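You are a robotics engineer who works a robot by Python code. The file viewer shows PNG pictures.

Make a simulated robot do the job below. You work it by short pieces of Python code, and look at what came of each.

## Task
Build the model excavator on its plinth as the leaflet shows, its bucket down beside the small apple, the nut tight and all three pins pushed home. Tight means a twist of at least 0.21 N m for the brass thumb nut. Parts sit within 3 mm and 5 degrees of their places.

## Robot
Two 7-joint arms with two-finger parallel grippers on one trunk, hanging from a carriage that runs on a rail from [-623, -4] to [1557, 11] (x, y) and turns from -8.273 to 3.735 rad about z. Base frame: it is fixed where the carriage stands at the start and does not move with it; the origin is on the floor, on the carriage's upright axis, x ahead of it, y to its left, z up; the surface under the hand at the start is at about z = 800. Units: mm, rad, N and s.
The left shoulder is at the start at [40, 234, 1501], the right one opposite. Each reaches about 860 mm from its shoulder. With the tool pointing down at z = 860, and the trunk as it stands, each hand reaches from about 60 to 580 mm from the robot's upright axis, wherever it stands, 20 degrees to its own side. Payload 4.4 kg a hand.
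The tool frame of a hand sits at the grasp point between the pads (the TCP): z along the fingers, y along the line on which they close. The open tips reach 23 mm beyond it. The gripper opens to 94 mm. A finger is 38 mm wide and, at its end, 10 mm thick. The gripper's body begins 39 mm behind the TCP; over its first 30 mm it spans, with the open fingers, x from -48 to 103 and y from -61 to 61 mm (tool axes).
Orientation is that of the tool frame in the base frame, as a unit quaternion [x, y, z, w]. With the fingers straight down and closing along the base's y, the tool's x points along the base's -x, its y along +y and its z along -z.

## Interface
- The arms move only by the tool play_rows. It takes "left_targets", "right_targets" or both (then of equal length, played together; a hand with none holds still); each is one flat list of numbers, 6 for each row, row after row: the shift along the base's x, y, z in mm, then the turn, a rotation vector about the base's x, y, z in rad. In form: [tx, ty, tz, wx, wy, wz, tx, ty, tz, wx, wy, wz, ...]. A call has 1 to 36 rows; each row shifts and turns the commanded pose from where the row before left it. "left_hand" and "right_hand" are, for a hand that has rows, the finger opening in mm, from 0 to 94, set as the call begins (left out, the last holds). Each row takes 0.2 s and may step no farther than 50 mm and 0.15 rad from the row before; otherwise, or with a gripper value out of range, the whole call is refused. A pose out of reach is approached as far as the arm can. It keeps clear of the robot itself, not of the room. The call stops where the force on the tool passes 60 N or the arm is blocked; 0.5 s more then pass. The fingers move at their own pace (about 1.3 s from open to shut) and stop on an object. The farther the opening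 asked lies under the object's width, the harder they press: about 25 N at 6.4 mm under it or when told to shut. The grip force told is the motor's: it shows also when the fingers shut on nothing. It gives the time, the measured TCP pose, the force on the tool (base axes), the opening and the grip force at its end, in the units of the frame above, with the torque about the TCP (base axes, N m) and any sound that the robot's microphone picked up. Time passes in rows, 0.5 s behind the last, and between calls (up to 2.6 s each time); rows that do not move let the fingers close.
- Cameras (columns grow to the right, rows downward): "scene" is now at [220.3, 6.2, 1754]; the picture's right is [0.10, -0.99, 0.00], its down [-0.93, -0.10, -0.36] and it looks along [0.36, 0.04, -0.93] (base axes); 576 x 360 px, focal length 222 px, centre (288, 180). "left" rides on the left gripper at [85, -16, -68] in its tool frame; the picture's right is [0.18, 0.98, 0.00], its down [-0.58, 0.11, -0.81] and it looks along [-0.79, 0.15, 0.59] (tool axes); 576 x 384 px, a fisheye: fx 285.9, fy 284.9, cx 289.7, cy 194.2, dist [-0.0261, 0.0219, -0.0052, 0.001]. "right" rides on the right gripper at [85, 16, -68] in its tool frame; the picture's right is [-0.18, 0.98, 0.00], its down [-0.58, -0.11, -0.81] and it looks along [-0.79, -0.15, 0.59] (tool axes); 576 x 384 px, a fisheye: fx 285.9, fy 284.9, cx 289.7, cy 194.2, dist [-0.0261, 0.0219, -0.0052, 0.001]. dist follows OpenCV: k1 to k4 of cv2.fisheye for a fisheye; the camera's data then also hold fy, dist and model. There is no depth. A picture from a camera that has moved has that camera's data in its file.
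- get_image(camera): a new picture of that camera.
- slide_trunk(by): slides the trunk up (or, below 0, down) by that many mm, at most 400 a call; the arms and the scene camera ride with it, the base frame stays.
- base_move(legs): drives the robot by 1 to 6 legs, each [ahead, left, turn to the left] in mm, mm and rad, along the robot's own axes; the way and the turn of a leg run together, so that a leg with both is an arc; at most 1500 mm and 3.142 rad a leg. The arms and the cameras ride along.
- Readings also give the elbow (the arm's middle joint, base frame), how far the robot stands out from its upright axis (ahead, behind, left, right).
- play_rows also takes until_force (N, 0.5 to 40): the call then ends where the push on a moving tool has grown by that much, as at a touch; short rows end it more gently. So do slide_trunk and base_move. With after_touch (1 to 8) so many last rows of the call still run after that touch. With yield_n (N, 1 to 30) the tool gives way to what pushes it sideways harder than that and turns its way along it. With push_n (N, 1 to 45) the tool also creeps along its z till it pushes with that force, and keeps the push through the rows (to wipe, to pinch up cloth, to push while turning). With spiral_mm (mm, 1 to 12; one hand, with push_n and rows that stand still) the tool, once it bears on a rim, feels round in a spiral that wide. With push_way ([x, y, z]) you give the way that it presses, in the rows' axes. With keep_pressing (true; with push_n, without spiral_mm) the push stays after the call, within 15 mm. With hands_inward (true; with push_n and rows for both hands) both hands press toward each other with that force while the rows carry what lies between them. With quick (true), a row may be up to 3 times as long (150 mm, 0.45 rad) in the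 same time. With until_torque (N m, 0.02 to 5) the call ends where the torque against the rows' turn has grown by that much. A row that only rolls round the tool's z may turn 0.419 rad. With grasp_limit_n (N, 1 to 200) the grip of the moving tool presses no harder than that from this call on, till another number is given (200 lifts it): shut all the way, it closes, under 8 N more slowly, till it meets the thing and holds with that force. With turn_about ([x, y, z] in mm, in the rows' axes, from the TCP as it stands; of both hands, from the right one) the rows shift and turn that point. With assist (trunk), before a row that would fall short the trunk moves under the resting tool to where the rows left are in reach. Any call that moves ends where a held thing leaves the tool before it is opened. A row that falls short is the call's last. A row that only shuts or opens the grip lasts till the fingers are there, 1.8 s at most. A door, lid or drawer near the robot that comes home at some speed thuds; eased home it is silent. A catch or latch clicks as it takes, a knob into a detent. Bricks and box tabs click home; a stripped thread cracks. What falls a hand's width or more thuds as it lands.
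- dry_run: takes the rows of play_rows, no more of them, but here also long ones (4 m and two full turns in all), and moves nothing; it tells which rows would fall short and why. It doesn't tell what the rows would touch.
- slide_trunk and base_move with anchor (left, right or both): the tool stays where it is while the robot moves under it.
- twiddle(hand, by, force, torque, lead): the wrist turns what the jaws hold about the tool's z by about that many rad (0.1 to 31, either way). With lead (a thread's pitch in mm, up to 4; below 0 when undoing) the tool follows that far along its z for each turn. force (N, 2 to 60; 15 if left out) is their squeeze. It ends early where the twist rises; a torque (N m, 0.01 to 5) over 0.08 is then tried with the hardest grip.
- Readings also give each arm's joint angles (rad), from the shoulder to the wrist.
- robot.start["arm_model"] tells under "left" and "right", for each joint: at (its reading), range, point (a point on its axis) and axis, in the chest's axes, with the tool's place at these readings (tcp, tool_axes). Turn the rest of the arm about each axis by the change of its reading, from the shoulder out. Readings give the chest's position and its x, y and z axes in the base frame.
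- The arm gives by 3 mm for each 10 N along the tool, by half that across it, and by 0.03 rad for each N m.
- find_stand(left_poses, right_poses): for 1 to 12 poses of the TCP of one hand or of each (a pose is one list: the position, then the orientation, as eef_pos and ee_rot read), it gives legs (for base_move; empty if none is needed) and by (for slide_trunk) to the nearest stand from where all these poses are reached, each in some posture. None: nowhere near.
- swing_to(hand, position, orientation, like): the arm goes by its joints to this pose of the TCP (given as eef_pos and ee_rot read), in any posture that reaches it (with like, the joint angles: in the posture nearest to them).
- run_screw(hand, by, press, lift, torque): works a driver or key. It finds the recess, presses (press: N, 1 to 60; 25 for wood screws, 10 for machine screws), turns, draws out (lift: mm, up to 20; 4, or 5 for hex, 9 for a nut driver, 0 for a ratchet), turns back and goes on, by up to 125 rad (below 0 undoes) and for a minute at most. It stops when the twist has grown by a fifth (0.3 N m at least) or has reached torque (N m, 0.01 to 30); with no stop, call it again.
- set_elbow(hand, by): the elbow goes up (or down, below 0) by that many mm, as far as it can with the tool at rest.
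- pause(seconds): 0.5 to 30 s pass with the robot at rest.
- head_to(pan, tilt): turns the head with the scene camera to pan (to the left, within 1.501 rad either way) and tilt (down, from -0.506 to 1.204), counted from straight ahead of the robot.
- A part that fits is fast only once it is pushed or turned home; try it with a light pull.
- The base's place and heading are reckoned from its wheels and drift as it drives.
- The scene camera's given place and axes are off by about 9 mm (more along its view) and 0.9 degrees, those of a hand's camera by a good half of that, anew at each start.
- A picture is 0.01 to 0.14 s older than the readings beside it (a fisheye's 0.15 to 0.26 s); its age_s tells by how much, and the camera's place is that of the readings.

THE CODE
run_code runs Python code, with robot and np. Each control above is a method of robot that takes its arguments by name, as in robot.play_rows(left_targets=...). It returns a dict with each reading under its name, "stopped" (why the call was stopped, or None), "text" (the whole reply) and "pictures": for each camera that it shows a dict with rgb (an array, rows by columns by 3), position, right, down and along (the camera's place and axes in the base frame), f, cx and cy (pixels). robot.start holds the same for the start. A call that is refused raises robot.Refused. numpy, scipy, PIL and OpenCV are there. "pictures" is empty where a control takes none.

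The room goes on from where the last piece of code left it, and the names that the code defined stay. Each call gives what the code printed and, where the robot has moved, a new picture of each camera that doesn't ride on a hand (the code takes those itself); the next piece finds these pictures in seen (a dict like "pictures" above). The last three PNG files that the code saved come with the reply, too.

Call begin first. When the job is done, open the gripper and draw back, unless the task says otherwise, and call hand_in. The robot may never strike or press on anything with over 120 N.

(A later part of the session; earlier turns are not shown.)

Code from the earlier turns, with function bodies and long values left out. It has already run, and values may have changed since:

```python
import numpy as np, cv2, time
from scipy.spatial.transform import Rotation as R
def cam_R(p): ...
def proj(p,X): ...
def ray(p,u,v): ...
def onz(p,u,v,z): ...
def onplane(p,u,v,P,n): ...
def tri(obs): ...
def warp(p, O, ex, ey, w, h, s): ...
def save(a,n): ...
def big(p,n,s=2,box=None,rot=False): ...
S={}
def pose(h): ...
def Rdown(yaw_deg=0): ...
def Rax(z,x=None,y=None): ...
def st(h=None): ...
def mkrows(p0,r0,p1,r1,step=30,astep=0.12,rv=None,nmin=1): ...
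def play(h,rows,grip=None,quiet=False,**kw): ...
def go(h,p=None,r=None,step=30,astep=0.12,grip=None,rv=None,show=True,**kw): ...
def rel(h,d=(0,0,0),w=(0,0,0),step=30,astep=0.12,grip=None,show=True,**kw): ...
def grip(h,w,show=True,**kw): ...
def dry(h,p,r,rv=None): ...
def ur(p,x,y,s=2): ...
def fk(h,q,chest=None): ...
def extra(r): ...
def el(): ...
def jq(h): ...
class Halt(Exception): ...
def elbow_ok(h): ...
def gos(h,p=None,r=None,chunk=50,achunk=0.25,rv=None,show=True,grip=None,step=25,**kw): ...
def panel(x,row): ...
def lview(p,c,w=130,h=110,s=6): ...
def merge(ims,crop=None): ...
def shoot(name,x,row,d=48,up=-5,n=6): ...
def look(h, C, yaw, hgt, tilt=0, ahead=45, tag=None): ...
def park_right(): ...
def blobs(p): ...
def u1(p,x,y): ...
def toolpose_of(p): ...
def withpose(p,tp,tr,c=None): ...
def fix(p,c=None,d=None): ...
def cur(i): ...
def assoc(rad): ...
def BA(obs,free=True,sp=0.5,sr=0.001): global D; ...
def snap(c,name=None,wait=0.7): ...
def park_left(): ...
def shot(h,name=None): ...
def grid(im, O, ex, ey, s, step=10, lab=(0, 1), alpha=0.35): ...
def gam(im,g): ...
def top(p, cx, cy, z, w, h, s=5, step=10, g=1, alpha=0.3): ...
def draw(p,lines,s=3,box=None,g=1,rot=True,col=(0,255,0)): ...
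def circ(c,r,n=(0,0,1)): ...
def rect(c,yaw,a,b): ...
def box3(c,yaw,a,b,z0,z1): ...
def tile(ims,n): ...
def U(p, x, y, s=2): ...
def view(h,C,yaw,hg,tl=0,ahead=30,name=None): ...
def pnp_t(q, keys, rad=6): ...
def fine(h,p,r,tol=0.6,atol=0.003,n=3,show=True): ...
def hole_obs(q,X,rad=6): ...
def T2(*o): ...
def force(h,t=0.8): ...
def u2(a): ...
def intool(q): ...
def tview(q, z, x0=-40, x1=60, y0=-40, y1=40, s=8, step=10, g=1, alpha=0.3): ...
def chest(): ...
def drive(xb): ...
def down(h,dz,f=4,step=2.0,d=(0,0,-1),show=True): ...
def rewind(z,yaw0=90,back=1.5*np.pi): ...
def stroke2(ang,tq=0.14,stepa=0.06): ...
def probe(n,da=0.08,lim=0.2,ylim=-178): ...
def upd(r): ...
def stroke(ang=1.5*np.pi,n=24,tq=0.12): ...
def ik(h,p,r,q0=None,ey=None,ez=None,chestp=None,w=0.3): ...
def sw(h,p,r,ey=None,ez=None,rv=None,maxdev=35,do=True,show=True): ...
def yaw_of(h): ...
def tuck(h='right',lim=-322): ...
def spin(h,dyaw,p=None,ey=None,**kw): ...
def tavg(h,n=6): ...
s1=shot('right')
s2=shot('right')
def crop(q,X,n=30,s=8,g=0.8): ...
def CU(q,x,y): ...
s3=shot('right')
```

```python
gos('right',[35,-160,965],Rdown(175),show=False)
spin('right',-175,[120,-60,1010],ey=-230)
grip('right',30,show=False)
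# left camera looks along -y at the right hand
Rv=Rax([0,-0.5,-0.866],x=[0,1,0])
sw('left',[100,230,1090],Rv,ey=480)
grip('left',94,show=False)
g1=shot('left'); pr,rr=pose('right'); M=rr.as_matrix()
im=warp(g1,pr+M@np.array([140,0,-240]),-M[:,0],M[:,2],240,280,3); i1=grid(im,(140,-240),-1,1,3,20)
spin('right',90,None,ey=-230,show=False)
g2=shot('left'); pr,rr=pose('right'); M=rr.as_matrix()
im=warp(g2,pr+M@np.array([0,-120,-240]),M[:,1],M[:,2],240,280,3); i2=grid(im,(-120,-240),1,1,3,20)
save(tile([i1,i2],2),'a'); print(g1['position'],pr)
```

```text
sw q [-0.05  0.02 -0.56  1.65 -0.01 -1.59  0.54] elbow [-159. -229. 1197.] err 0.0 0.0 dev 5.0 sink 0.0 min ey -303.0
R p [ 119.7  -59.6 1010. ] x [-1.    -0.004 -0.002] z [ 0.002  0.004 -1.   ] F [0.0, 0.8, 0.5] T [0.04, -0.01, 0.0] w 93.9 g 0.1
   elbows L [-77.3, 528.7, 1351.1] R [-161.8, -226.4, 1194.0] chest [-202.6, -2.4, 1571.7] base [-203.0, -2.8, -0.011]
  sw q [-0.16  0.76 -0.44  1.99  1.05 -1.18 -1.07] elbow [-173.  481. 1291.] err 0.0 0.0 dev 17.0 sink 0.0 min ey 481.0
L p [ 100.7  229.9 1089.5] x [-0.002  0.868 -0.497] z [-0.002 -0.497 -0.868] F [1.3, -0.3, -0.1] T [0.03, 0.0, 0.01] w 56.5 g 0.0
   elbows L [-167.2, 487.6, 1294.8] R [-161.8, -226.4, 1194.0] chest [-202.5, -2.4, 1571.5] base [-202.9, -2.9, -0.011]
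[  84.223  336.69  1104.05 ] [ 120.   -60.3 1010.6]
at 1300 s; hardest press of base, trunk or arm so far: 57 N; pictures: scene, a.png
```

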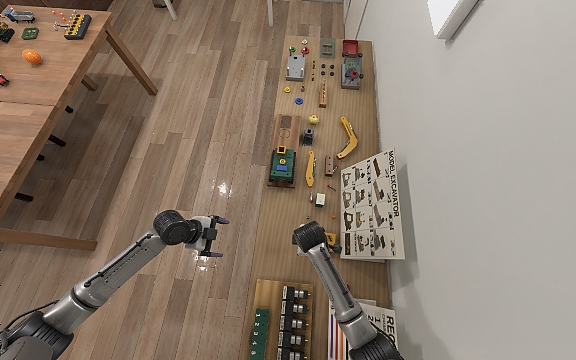

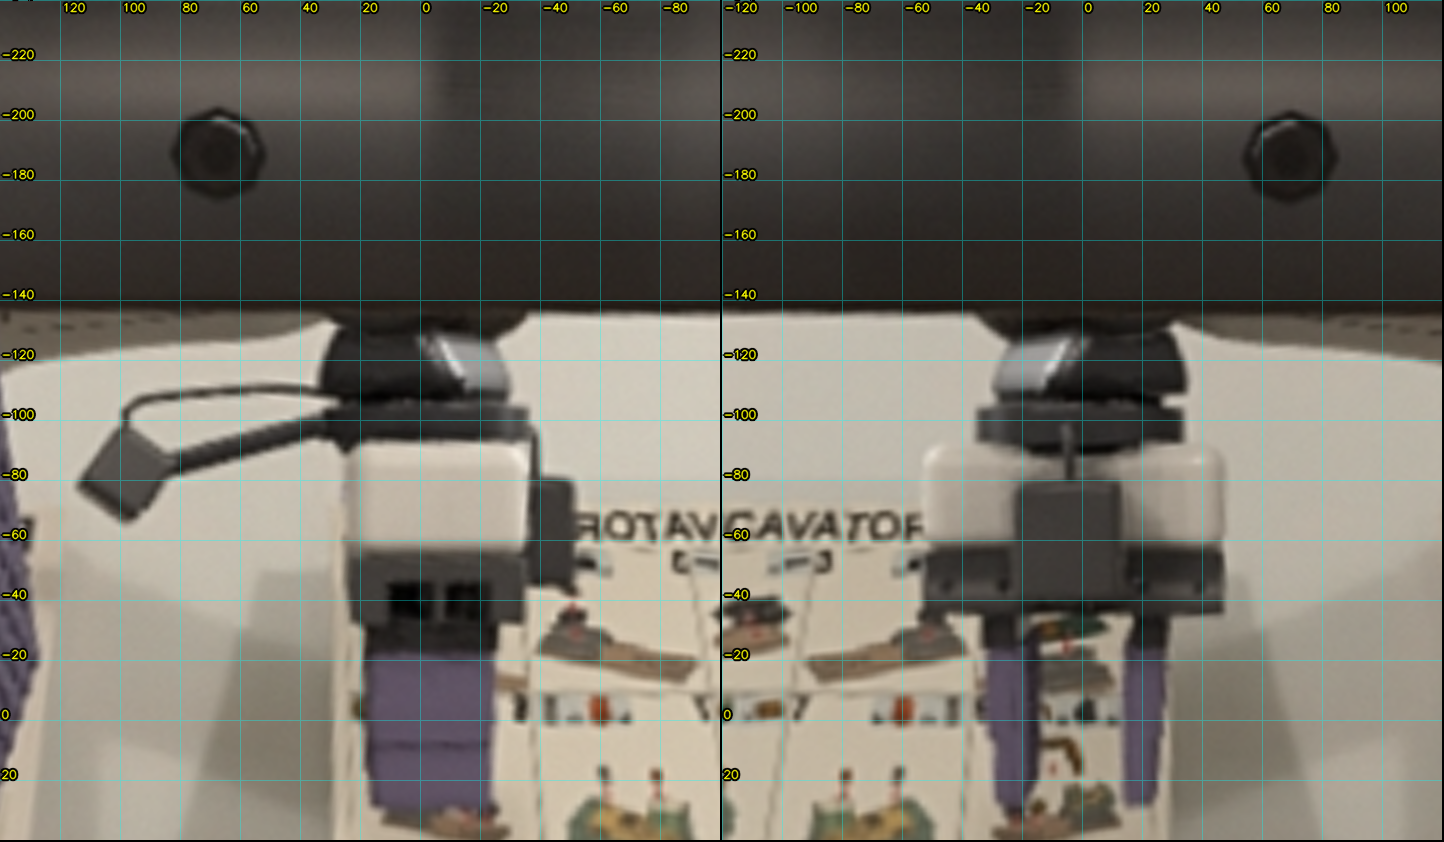

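```python
park_left()
us=np.array([0.475,0.88,0]); us/=np.linalg.norm(us); up=np.array([0,0,1.]); al=np.radians(45)
Rs=Rax(-(us*np.sin(al)+up*np.cos(al)),x=-us*np.cos(al)+up*np.sin(al))
SC=np.array([-16.9,-260.4,0])
sw('right',[20,-170,960],Rs,ey=-230,maxdev=45); jq('right')
gos('right',SC+us*5+[10,10,900],Rs,grip=34); 
q=fine('right',SC+us*5+[0,0,880],Rs,n=0) if False else None
go('right',SC+us*5+[0,0,870],Rs,step=8,until_force=3)
q=fine('right',SC+us*5+[0,0,870],Rs,n=1); el()
big(q,'a',2,rot=True); save(top(q,-17,-260,811.5,36,36,14,5,g=0.6),'b')
```

```text
L p [ 129.6  330.1 1050.6] x [-1.    -0.004 -0.   ] z [-0.     0.006 -1.   ] F [-0.3, 0.5, 0.0] T [0.05, -0.01, 0.03] w 94.0 g 0.0
   elbows L [-180.4, 426.7, 1250.9] R [-156.0, -230.0, 1198.2] chest [-203.4, -2.5, 1572.0] base [-203.0, -2.8, -0.011]
  sw q [-0.14 -0.01 -0.5   1.39 -0.5  -1.95 -0.59] elbow [-190. -218. 1198.] err 0.0 0.0 dev 14.0 sink 0.0 min ey -234.0
R p [  20.3 -170.2  960. ] x [-0.335 -0.623  0.707] z [-0.333 -0.623 -0.707] F [-0.2, 0.9, -0.5] T [-0.04, 0.0, 0.02] w 29.7 g 0.2
   elbows L [-180.4, 426.7, 1250.9] R [-188.6, -218.8, 1195.3] chest [-203.3, -2.4, 1571.6] base [-202.9, -2.8, -0.011]
   q right [-0.138, -0.003, -0.506, 1.401, -0.496, -1.953, -0.588]
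R p [  -5.  -248.3  897.9] x [-0.335 -0.623  0.707] z [-0.333 -0.623 -0.707] F [-0.1, -1.4, -0.3] T [0.03, 0.03, 0.05] w 33.7 g 0.0
   elbows L [-180.4, 426.7, 1250.9] R [-197.7, -260.0, 1198.1] chest [-203.3, -2.4, 1571.6] base [-202.9, -2.8, -0.011]
R p [ -15.2 -252.9  870.4] x [-0.335 -0.623  0.707] z [-0.333 -0.623 -0.707] F [0.1, 0.3, 0.8] T [-0.02, -0.01, -0.02] w 33.7 g 0.1
  fine 1 off [ 0.4 -0.   1. ] [-2.6  1.2 -9.2] F [0.5, -0.9, 0.3]
   elbows L [-180.4, 426.7, 1250.9] R [-186.7, -252.4, 1196.1] chest [-203.3, -2.5, 1571.6] base [-202.9, -2.8, -0.011]
at 1315 s; hardest press of base, trunk or arm so far: 57 N; pictures: scene, a.png, b.png
```

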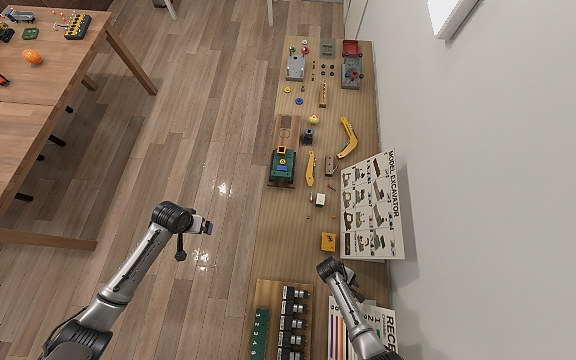

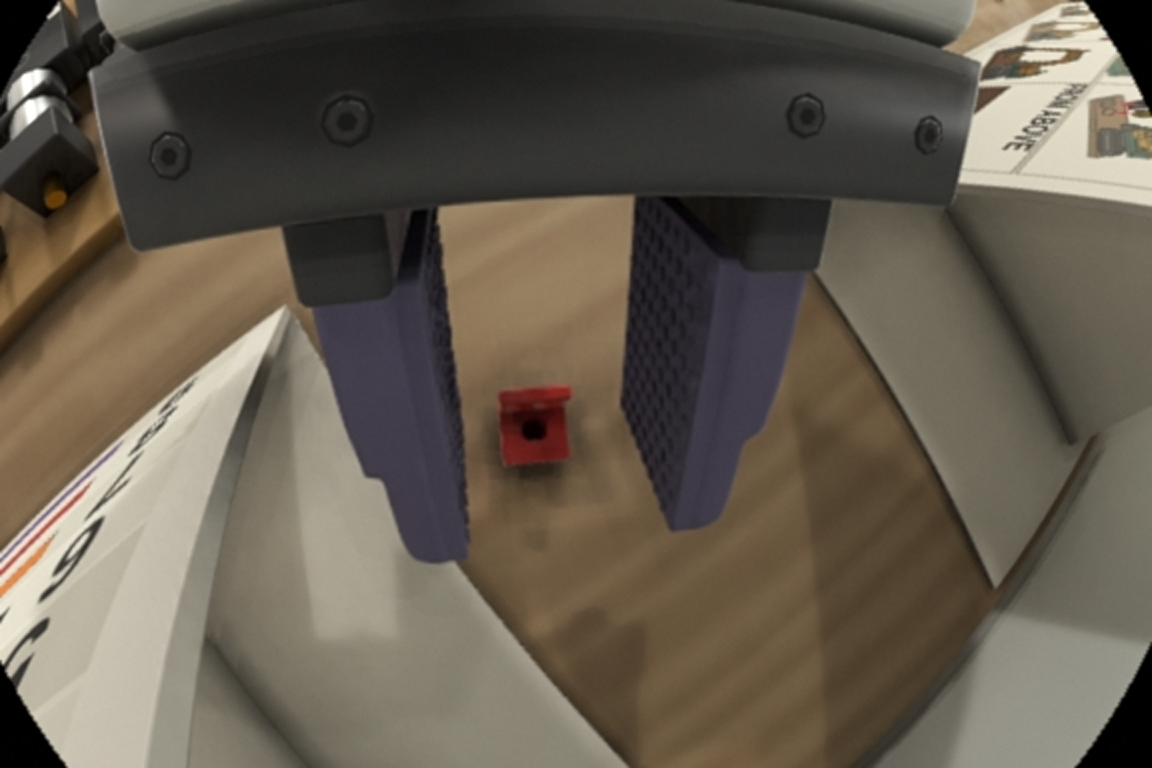

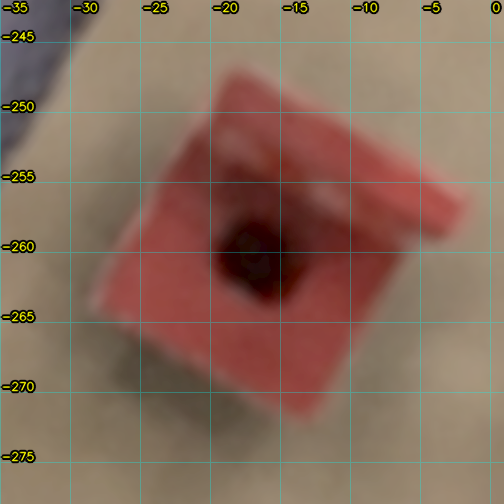

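```python
Gs=np.array([-16.6,-260.7,0])+us*4
s=down('right',30,f=3,step=2.5)
if not s:
    q0=fine('right',Gs+[0,0,840],Rs,n=1)
    s=down('right',q0['tp'][2]-832.5,f=3,step=1.5)
q0=shot('right'); print(q0['tp'])
if not s:
    grip('right',0,grasp_limit_n=15)
    q1=shot('right')
    rel('right',[0,0,30],step=5)
    q2=shot('right')
    big(q2,'a',2,rot=True)
    save(tile([top(q1,-17,-260,811.5,36,36,14,5,g=0.6),top(q2,-17,-260,811.5+q2['tp'][2]-q1['tp'][2],36,36,14,5,g=0.6)],2),'b'); print(q1['tp'],q2['tp'])
```

```text
down free [-12.2, -256.1, 840.3] F [ 0.4 -0.9 -0.8] T [-0.02 -0.05 -0.01] w 33.7  
  fine 1 off [-0.2 -0.2  0.6] [-2.3 -0.1 -0.4] F [0.0, 0.1, 0.5]
  down free [-15.2, -255.8, 832.6] F [ 0.1 -0.7  0. ] T [0.02 0.   0.03] w 33.7  
[ -15.807 -256.332  832.16 ]
R p [ -15.2 -256.1  832.7] x [-0.334 -0.627  0.704] z [-0.335 -0.619 -0.711] F [-0.6, 0.9, -0.5] T [0.01, 0.04, 0.0] w 17.4 g 15.1
R p [ -16.6 -255.8  862.7] x [-0.334 -0.627  0.704] z [-0.335 -0.619 -0.711] F [0.3, -0.4, -0.4] T [0.01, -0.01, 0.03] w 17.4 g 14.9
[ -15.066 -256.487  832.682] [ -15.93  -256.332  862.519]
at 1327 s; hardest press of base, trunk or arm so far: 57 N; pictures: scene, a.png, b.png
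```

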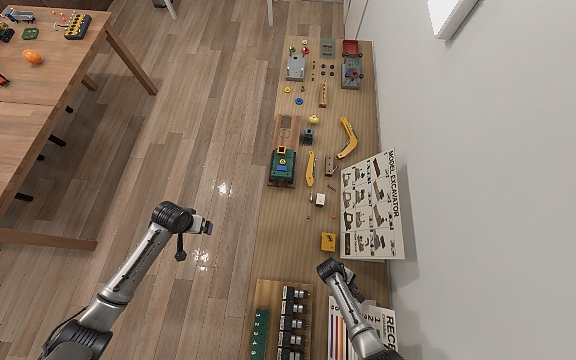

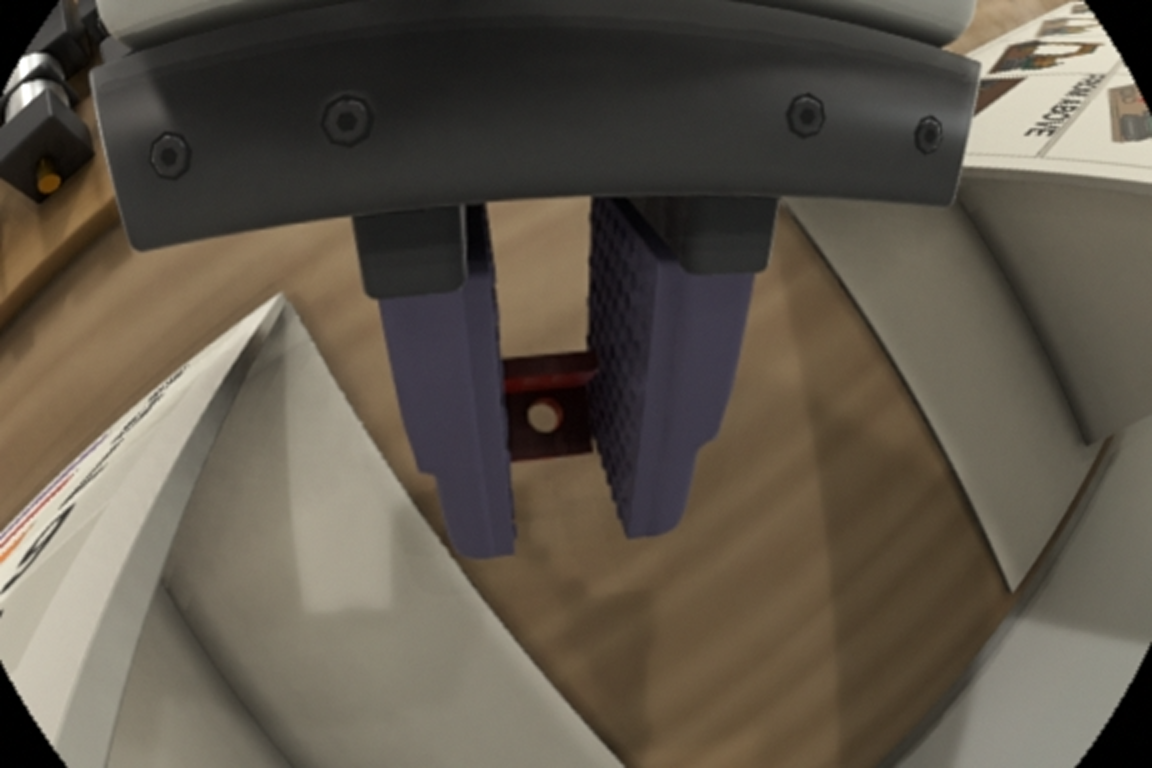

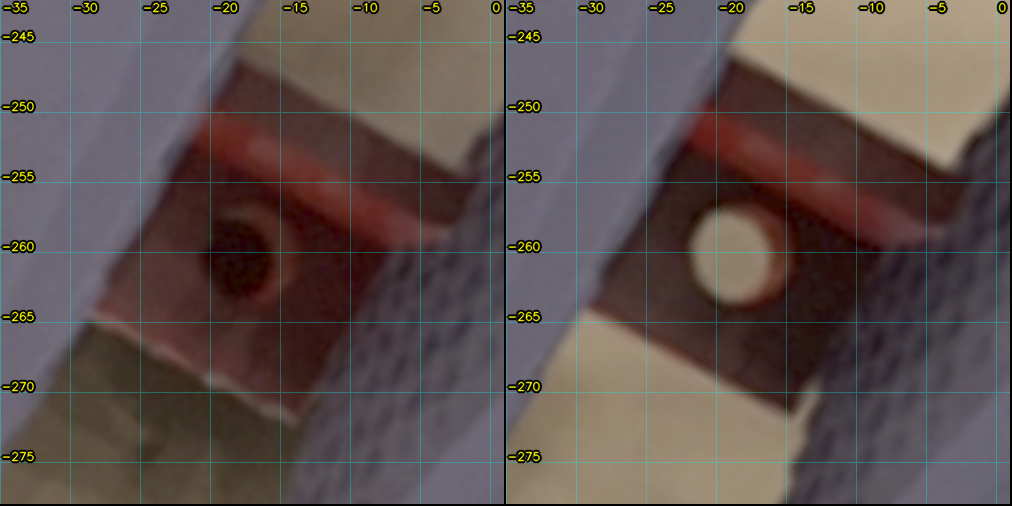

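```python
gos('right',[0,-200,930],Rs,show=False)
gos('right',[60,-140,1000],Rs,show=False)
Rs2=R.from_euler('z',118.36,degrees=True)*Rs
print(Rs2.as_matrix().round(3))
sw('right',[180,-40,1000],Rs2,ey=-250,maxdev=50,rv=[0,0,np.radians(118.36)])
drive(150)
gos('right',[531.2,33.3,985],Rs2); jq('right')
gos('right',[531.2,33.3,945],Rs2,show=False)
q=fine('right',[531.2,33.3,938],Rs2,n=2)
big(q,'a',2,rot=True)
save(tile([top(q,535,33,z,24,24,18,2,g=0.5,alpha=0.2) for z in (895,q['tp'][2]-32.6,q['tp'][2]-21.1)],3),'b')
```

```text
[[ 0.707  0.     0.707]
 [ 0.    -1.     0.   ]
 [ 0.707  0.    -0.707]]
  sw q [-0.08  0.1  -0.74  1.54 -0.63 -0.88 -2.14] elbow [-171. -251. 1196.] err 0.0 0.0 dev 37.0 sink 17.0 min ey -251.0
R p [ 179.7  -40.  1000.7] x [0.707 0.    0.707] z [ 0.707  0.004 -0.707] F [-0.9, 0.1, 0.1] T [0.0, -0.02, -0.03] w 17.4 g 14.1
   elbows L [-180.8, 427.0, 1250.7] R [-162.9, -257.4, 1193.7] chest [-201.4, -1.3, 1572.1] base [-203.0, -2.9, -0.011]
   elbows L [164.8, 429.9, 1251.2] R [177.9, -254.2, 1193.9] chest [141.4, 1.4, 1570.9] base [143.9, 2.2, -0.004]
R p [531.   32.6 985.2] x [ 0.707 -0.004  0.707] z [ 0.707 -0.002 -0.707] F [0.7, -0.2, 0.0] T [-0.01, 0.01, 0.02] w 17.4 g 15.1
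   elbows L [164.8, 429.9, 1251.2] R [200.9, -192.5, 1198.4] chest [141.9, 1.3, 1570.9] base [142.8, 2.2, -0.002]
   q right [-0.007, -0.051, -0.803, 1.33, -0.754, -0.894, -2.007]
  fine 2 off [-0.9  0.3 -1. ] [ 1.6  1.2 -3.7] F [-1.0, -0.4, -0.4]
at 1343 s; hardest press of base, trunk or arm so far: 57 N; pictures: scene, a.png, b.png
```

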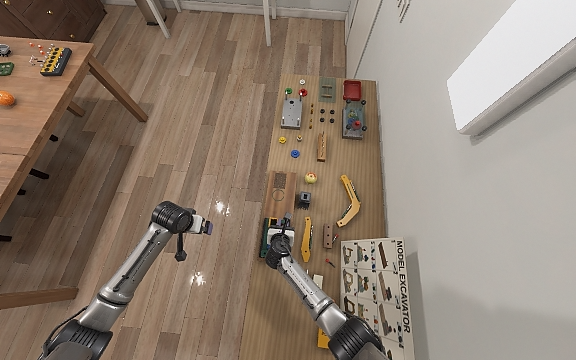

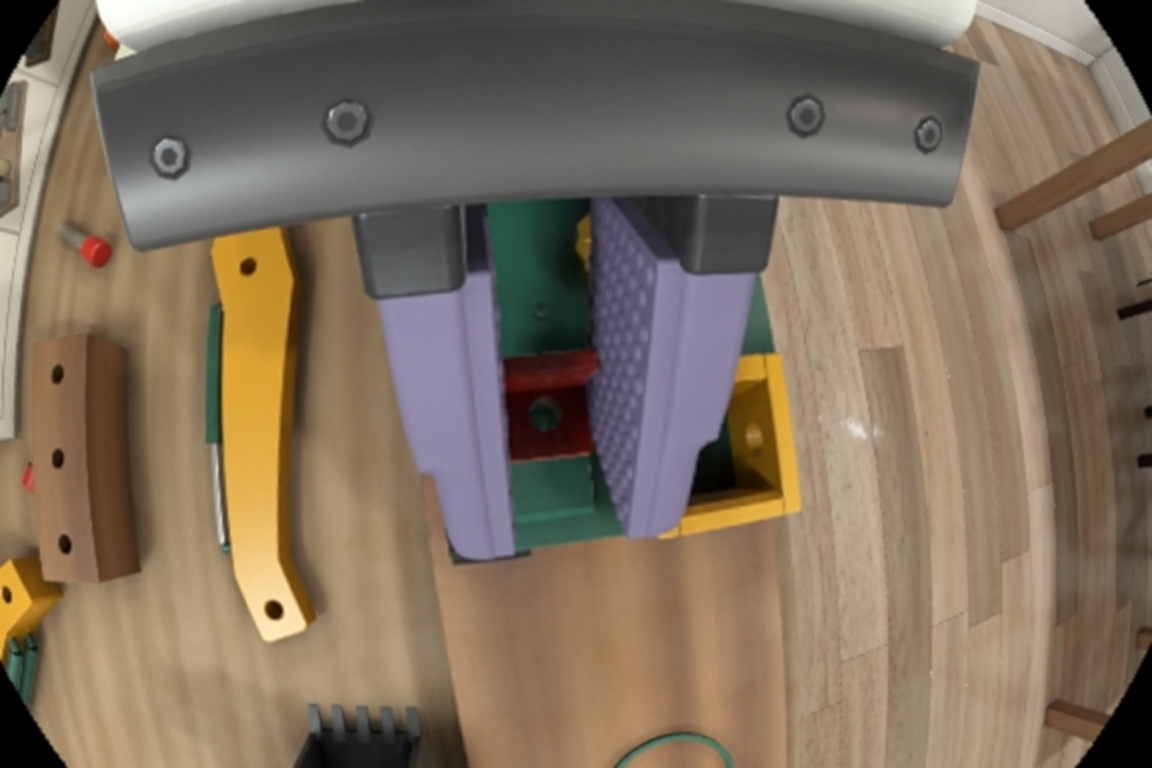

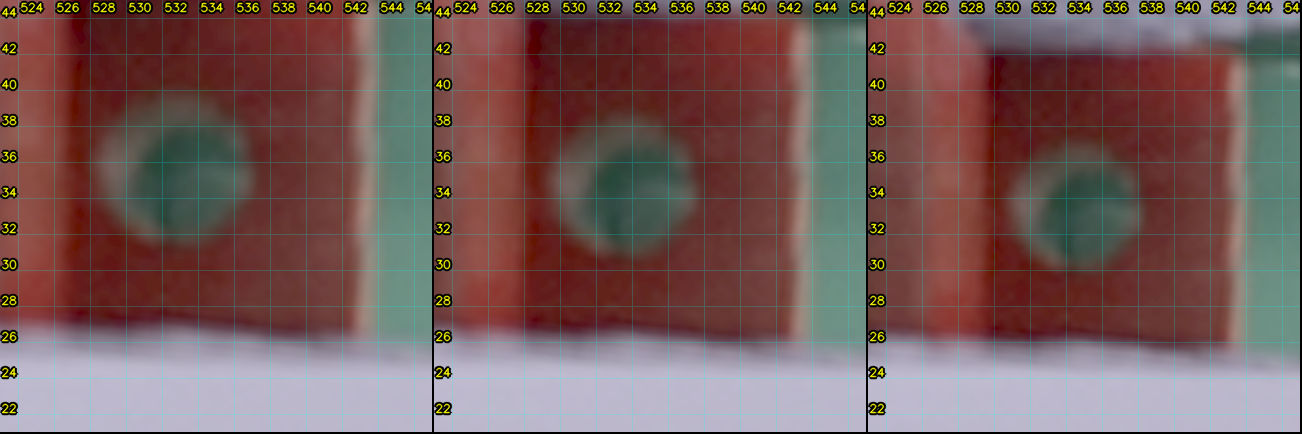

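```python
rel('right',[0.9,0,0],[0,0,0.003],show=False)
s=down('right',8,f=3,step=1)
q=shot('right'); im=top(q,535,33,q['tp'][2]-21.1,24,24,18,2,g=0.5,alpha=0.2)
if not s: s=down('right',14,f=3,step=0.8)
q=shot('right'); print(q['tp'])
save(tile([im,top(q,535,33,q['tp'][2]-21.1,24,24,18,2,g=0.5,alpha=0.2)],2),'b')
```

```text
down free [532.1, 33.4, 930.0] F [0.5 0.3 0.3] T [0.04 0.01 0.02] w 17.4  
  down STOP [530.6, 33.2, 926.8] F [ 0.3 -0.4  0.6] T [ 0.   -0.02  0.02] w 17.4  
[531.58   33.988 926.733]
at 1350 s; hardest press of base, trunk or arm so far: 57 N; pictures: scene, b.png
```

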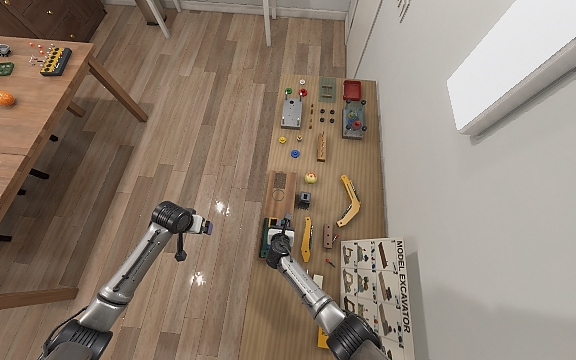

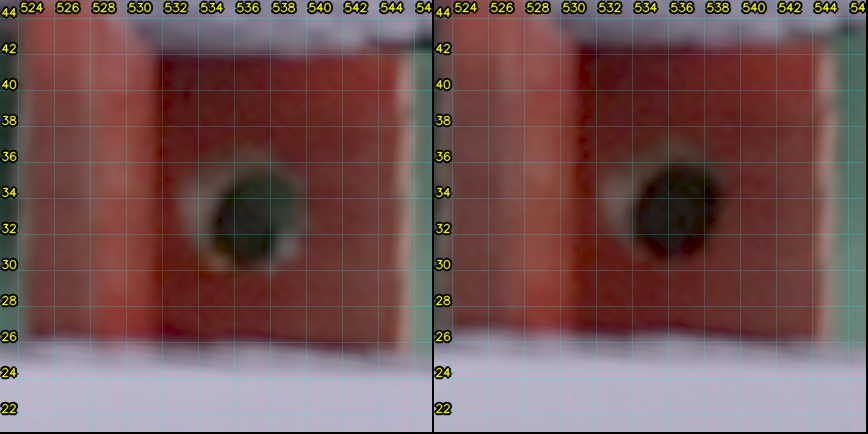

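```python
rel('right',[0,0,4],show=False); rel('right',[-16,0,0],step=8,show=False)
q=shot('right'); print(q['tp'])
save(tile([top(q,529,33,z,36,24,18,2,g=0.5,alpha=0.2) for z in (894.5,q['tp'][2]-21.1)],2),'b')
```

```text
[515.196  33.767 931.691]
at 1351 s; hardest press of base, trunk or arm so far: 57 N; pictures: scene, b.png
```

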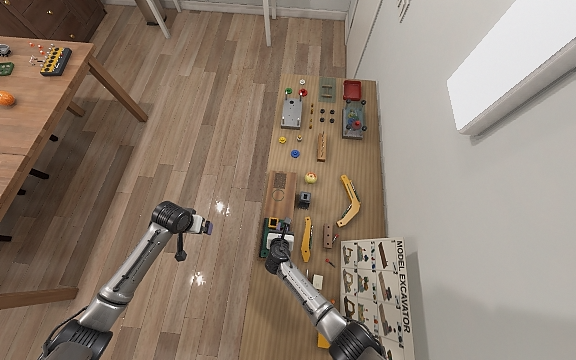

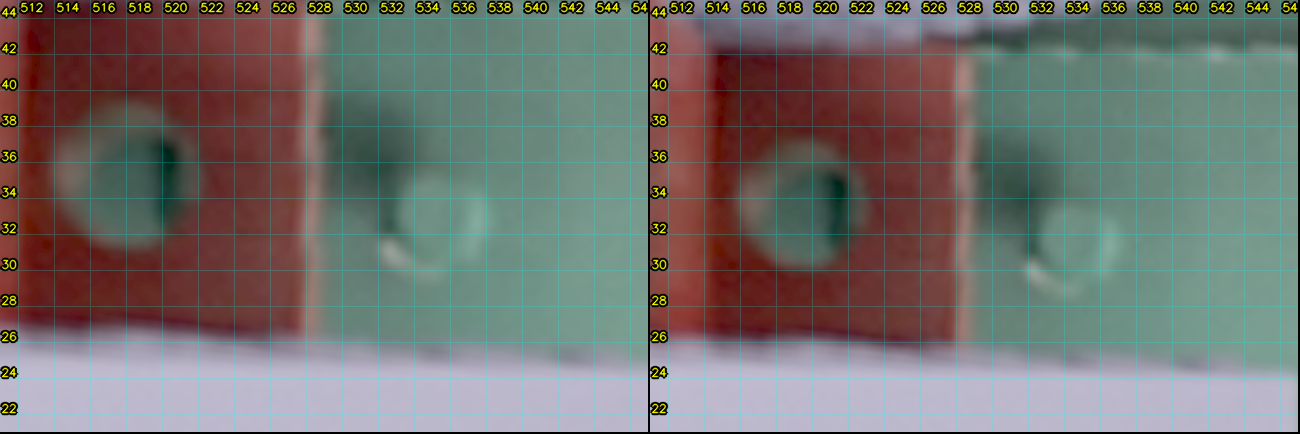

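```python
rel('right',[15.7,-0.9,0],step=8,show=False)
q=shot('right'); print(q['tp'])
s=down('right',17,f=5,step=0.8)
q=shot('right'); print(q['tp'])
save(top(q,535,33,q['tp'][2]-21.1,24,24,18,2,g=0.5,alpha=0.2),'b')
```

```text
[530.803  32.636 929.141]
  down STOP [531.5, 32.3, 919.3] F [-0.3  1.8  0.9] T [ 0.04 -0.02 -0.01] w 17.4  
[531.371  32.434 918.213]
at 1358 s; hardest press of base, trunk or arm so far: 57 N; pictures: scene, b.png
```

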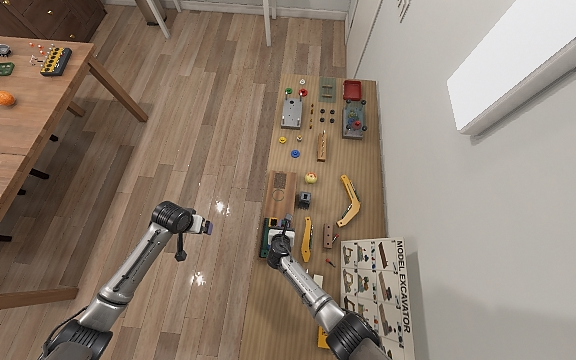

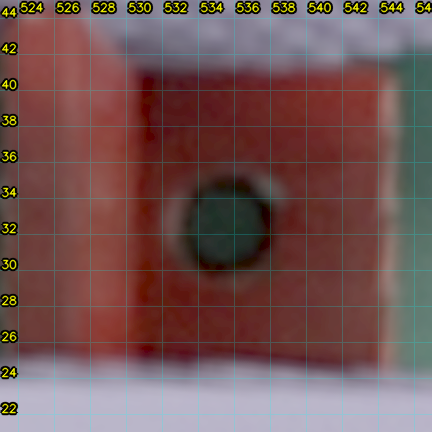

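```python
grip('right',24,grasp_limit_n=200)
rel('right',[0,0,60],step=10,show=False)
qs_=shot('right'); im0=top(qs_,540,40,897,70,60,8,5,g=0.6)
grip('right',94,show=False)
gos('right',[480,-30,1000],Rs2,show=False)
sw('right',[330,-120,990],Rdown(180),ey=-240,maxdev=50)
k1=view('right',[318,-168,850],180,95,0,ahead=35)
gos('right',[330,-120,975],show=False)
spin('right',-270,[320,-110,975],ey=-220)
k2=view('right',[318,-168,850],-90,80,0,ahead=40)
gos('right',[320,-130,965],show=False)
spin('right',90,[290,-150,965],ey=-230)
k3=view('right',[318,-168,850],0,95,0,ahead=35)
save(im0,'b')
save(tile([crop(q,[318,-168,835],62,4) for q in (k1,k2,k3)],3),'a')
```

```text
R p [529.8  31.8 918. ] x [ 0.708 -0.005  0.706] z [ 0.706  0.002 -0.708] F [-0.1, 0.2, -0.1] T [0.01, 0.0, -0.03] w 23.7 g 0.2
  sw q [-0.48  0.05 -0.38  1.9  -0.13 -1.44 -2.77] elbow [  35. -240. 1226.] err 0.0 0.0 dev 15.0 sink 5.0 min ey -262.0
R p [ 330.  -119.9  989. ] x [ 1.     0.    -0.004] z [-0.004  0.004 -1.   ] F [0.4, 0.1, 0.4] T [0.0, -0.02, -0.01] w 94.1 g 0.0
   elbows L [164.8, 429.9, 1251.2] R [43.7, -264.2, 1224.1] chest [142.8, 0.9, 1572.0] base [142.8, 2.2, -0.002]
  sw q [-0.51 -0.01 -0.35  1.85 -0.17 -1.37  1.9 ] elbow [  25. -219. 1230.] err 0.0 0.0 dev 4.0 sink 0.0 min ey -291.0
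R p [ 319.  -111.1  975.5] x [-0.    1.    0.01] z [ 0.004  0.01  -1.   ] F [0.1, 0.2, 0.0] T [-0.02, 0.0, 0.0] w 94.1 g 0.1
   elbows L [164.8, 429.9, 1251.2] R [22.0, -208.0, 1235.2] chest [143.0, 1.5, 1572.1] base [142.8, 2.2, -0.002]
  sw q [-0.6   0.02 -0.26  1.88 -0.14 -1.3   0.25] elbow [  -4. -231. 1245.] err 0.0 0.0 dev 0.0 sink 0.0 min ey -231.0
R p [ 288.4 -149.7  965.2] x [-1.    -0.004 -0.   ] z [-0.     0.004 -1.   ] F [0.3, 0.1, -0.3] T [0.01, 0.01, -0.03] w 94.1 g 0.1
   elbows L [164.8, 429.9, 1251.2] R [-5.8, -231.5, 1245.8] chest [143.5, 1.0, 1571.0] base [142.8, 2.2, -0.002]
at 1383 s; hardest press of base, trunk or arm so far: 57 N; pictures: scene, b.png, a.png
```

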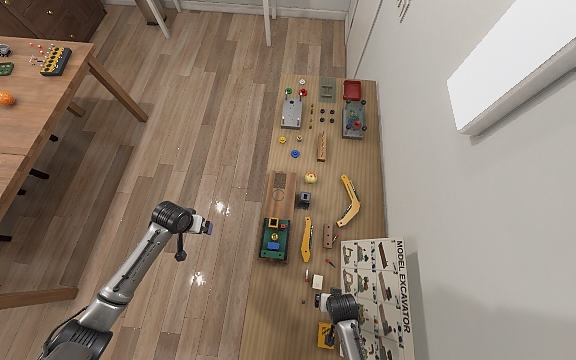

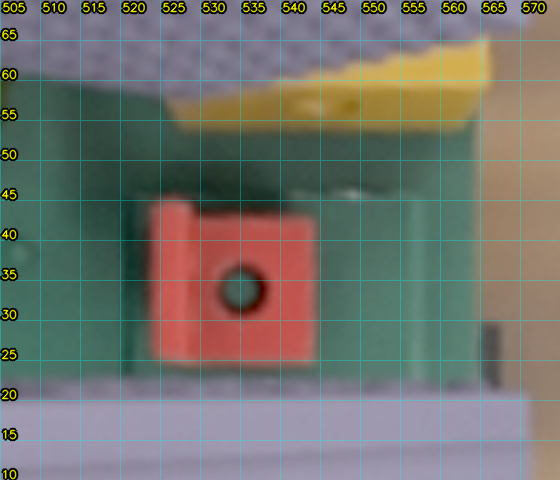

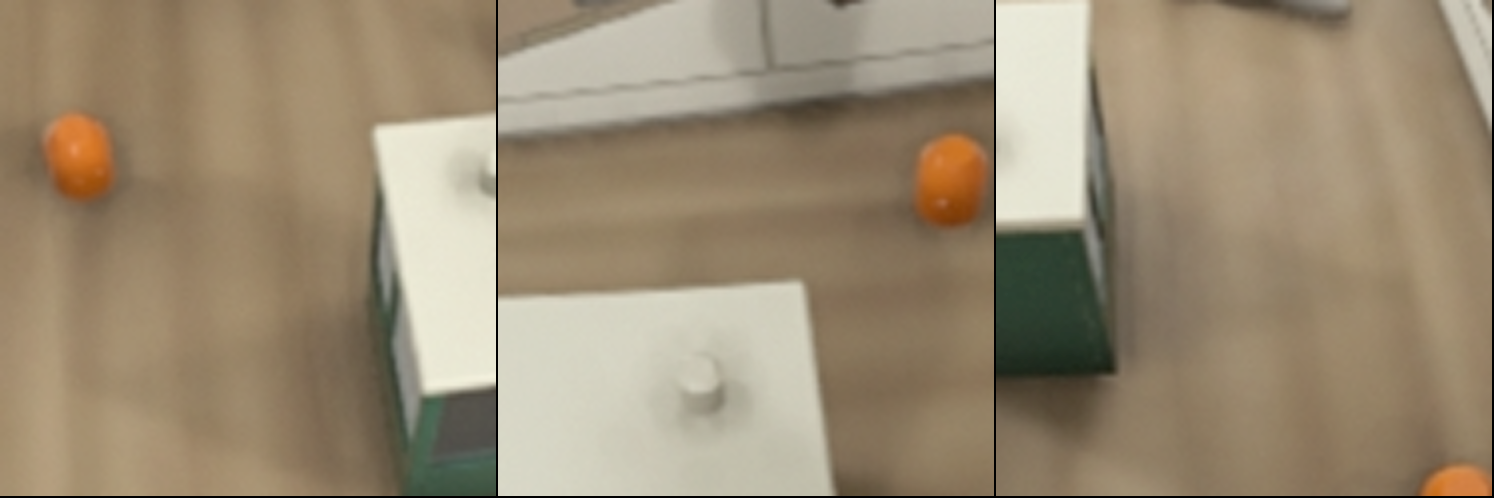

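```python
save(tile([crop(q,[325,-128,835],62,4) for q in (k1,k2,k3)],3),'a')
save(tile([top(q,325,-130,855,70,60,7,5,g=1.3) for q in (k1,k2,k3)],3),'b')
```

```text
at 1383 s; hardest press of base, trunk or arm so far: 57 N; pictures: a.png, b.png
```

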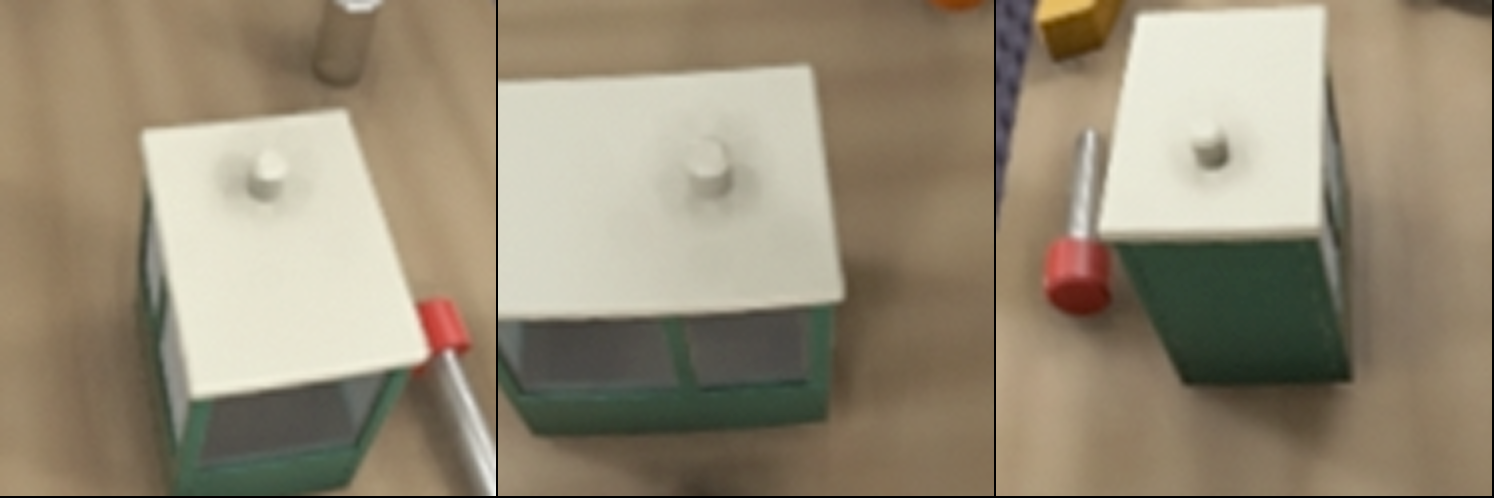

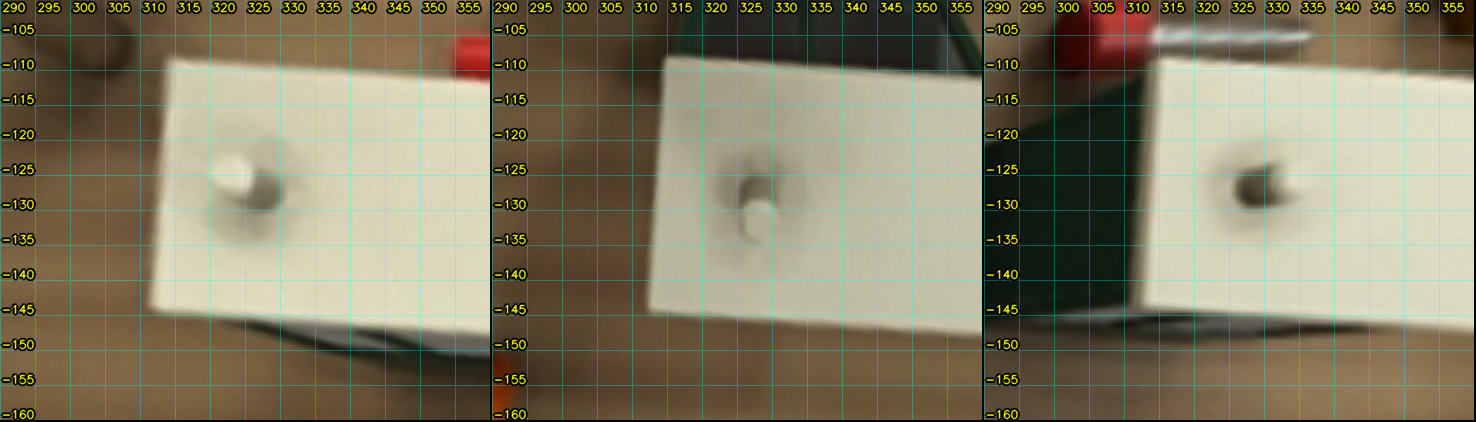

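```python
save(tile([top(q,337,-129,855.3,64,50,8,5,g=1.3) for q in (k1,k2,k3)]+[top(q,337,-129,800,64,50,8,5,g=0.6) for q in (k1,k2,k3)],3),'b')
```

```text
at 1383 s; hardest press of base, trunk or arm so far: 57 N; pictures: b.png
```

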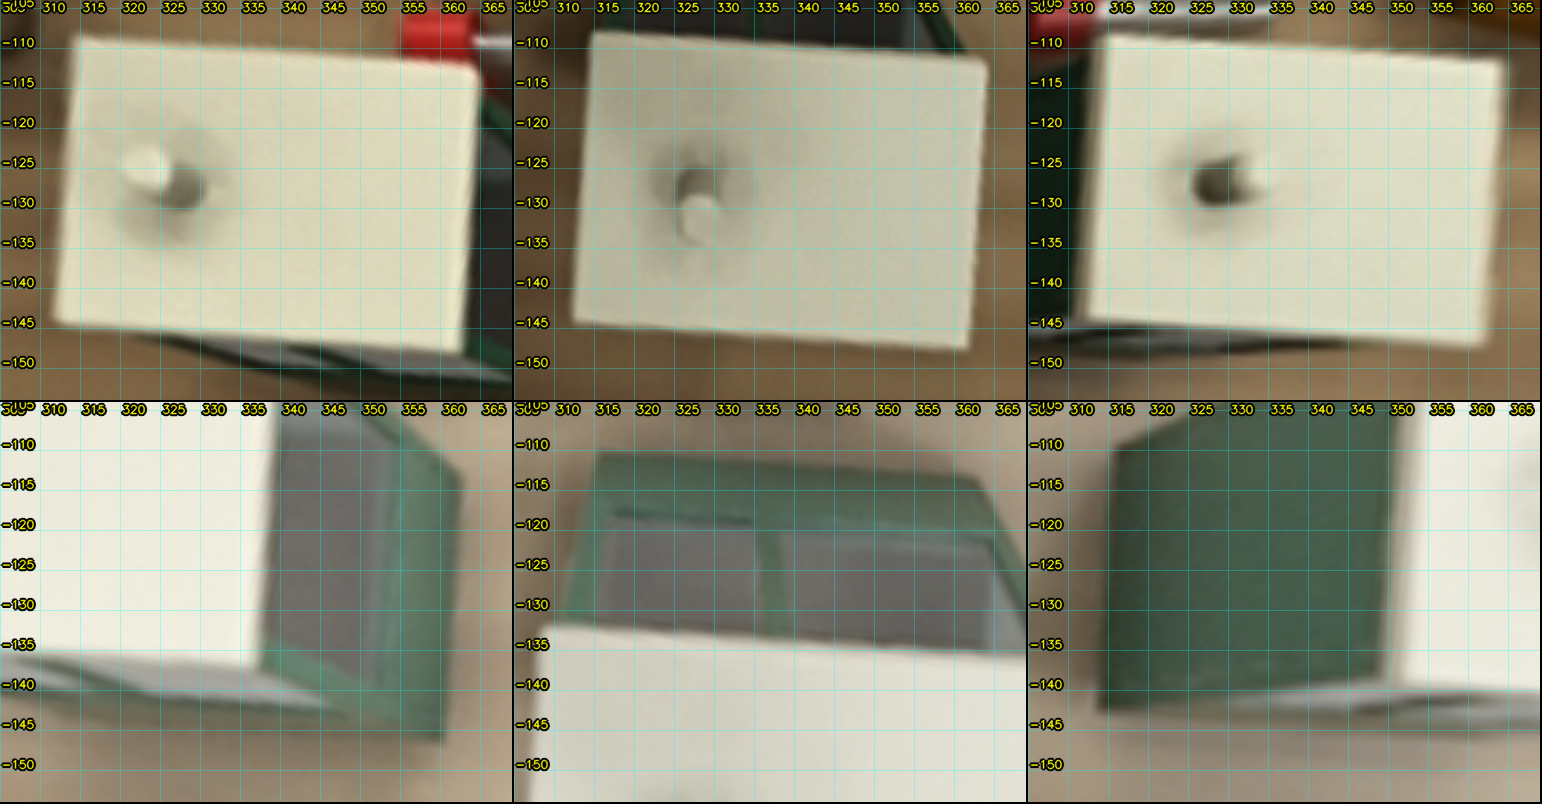

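```python
G=np.array([338.3,-128,0]); yk=-3.9
gos('right',G+[0,0,905],Rdown(yk),grip=54,show=False)
q=fine('right',G+[0,0,895],Rdown(yk),n=1)
down('right',34,f=3,step=4)
q0=fine('right',G+[0,0,861],Rdown(yk),n=1); zg=q0['tp'][2]
grip('right',0,grasp_limit_n=20)
q1=shot('right')
rel('right',[0,0,25],step=5)
q2=shot('right')
save(tile([tview(q,zg-z,-30,40,-25,25,9,5,g) for q,z,g in ((q1,855.3,1.2),(q2,855.3,1.2),(q1,800,0.6),(q2,800,0.6))],2),'a'); print(zg)
```

```text
fine 1 off [-1.3 -0.9  1.9] [-5.5  2.   0.6] F [-0.3, 0.6, -0.1]
  down free [337.9, -130.3, 861.2] F [ 0.5 -0.3  0.6] T [0.02 0.01 0.02] w 54.1  
  fine 1 off [-1.4 -0.3 -0.8] [ 2.1 -3.4 -6.4] F [-0.5, -0.1, 1.0]
R p [ 336.8 -127.9  860. ] x [-0.997  0.074 -0.002] z [ 0.002  0.002 -1.   ] F [0.1, -0.6, 0.1] T [0.03, 0.04, -0.01] w 35.6 g 18.9
R p [ 338.7 -127.2  886.6] x [-0.997  0.074 -0.002] z [ 0.002  0.002 -1.   ] F [-0.7, 0.4, -0.9] T [-0.01, 0.03, -0.02] w 35.4 g 19.2
860.1913143620963
at 1396 s; hardest press of base, trunk or arm so far: 57 N; pictures: scene, a.png
```

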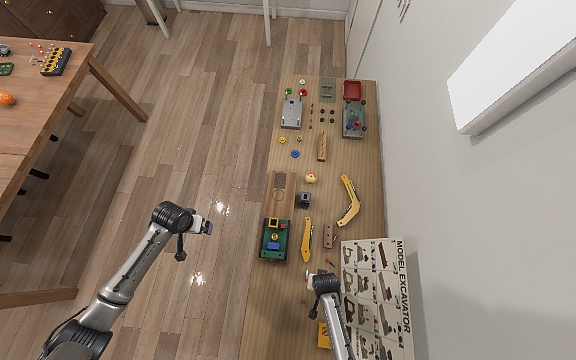

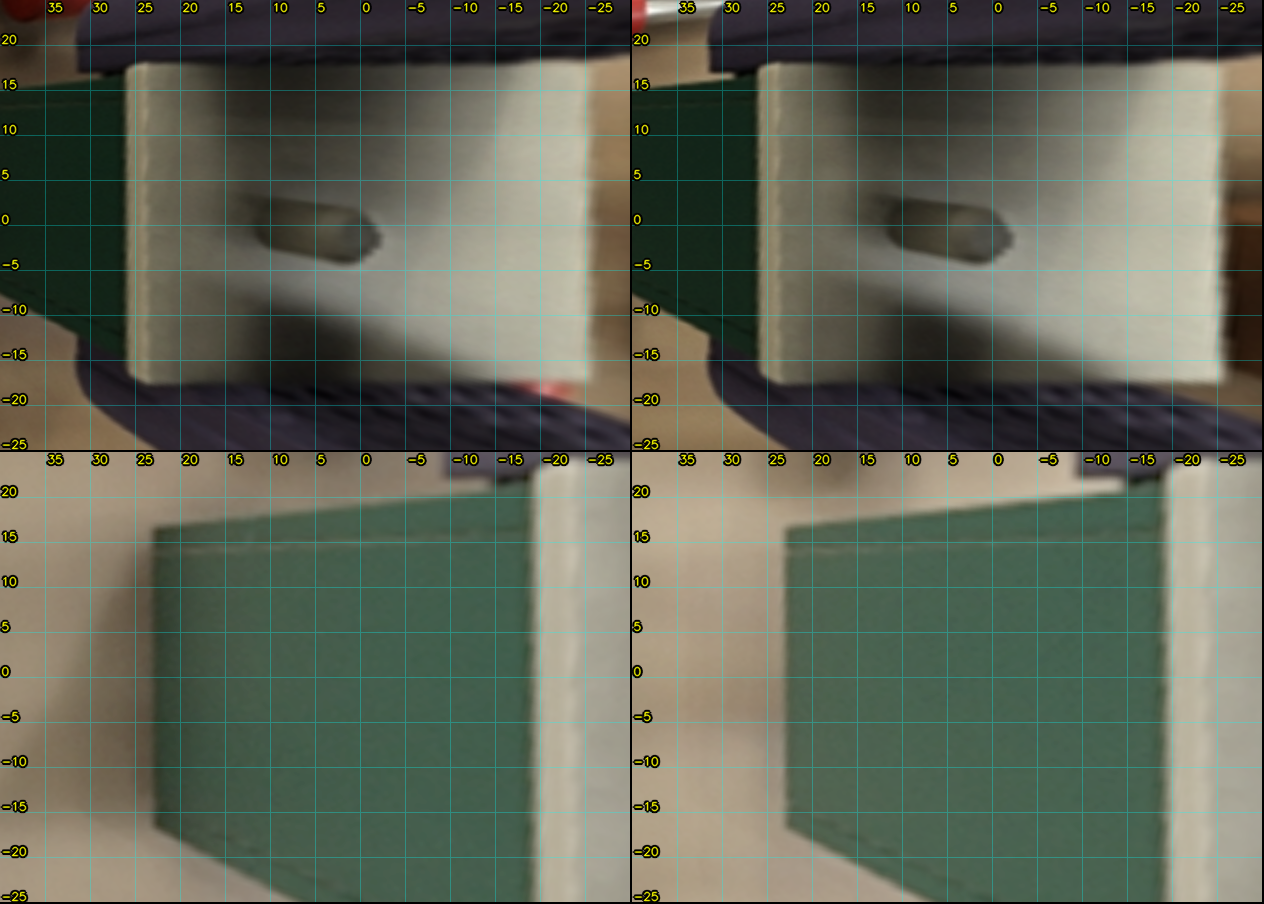

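```python
gos('right',[340,-120,1010],show=False)
gos('right',[420,0,1010],Rdown(0.1),show=False)
drive(200)
gos('right',[537.5,33.2,1000],Rdown(0.1),show=False); el(); jq('right')
ims=[]
for z in (992,982):
    q=fine('right',[537.5,33.2,z],Rdown(0.1),n=1)
    ims+=[top(q,522,35,885.5,30,44,14,2,g=0.5,alpha=0.2)]
save(tile(ims,2),'a'); big(q,'b',2,rot=True)
```

```text
elbows L [216.4, 429.0, 1252.4] R [191.4, -155.7, 1205.3] chest [197.6, 1.1, 1572.4] base [199.7, 1.6, -0.005]
   elbows L [216.4, 429.0, 1252.4] R [274.8, -157.7, 1208.0] chest [197.7, 0.9, 1572.7] base [199.9, 1.5, -0.005]
   q right [0.03, -0.159, -0.609, 1.421, -0.11, -1.532, 0.609]
  fine 1 off [0.3 0.1 0.7] [-3.5 -2.6 -3. ] F [-0.3, -0.5, -1.0]
  fine 1 off [0.3 0.6 1.5] [-3.5 -2.1 -2.8] F [0.7, 0.5, 0.5]
at 1408 s; hardest press of base, trunk or arm so far: 57 N; pictures: scene, a.png, b.png
```

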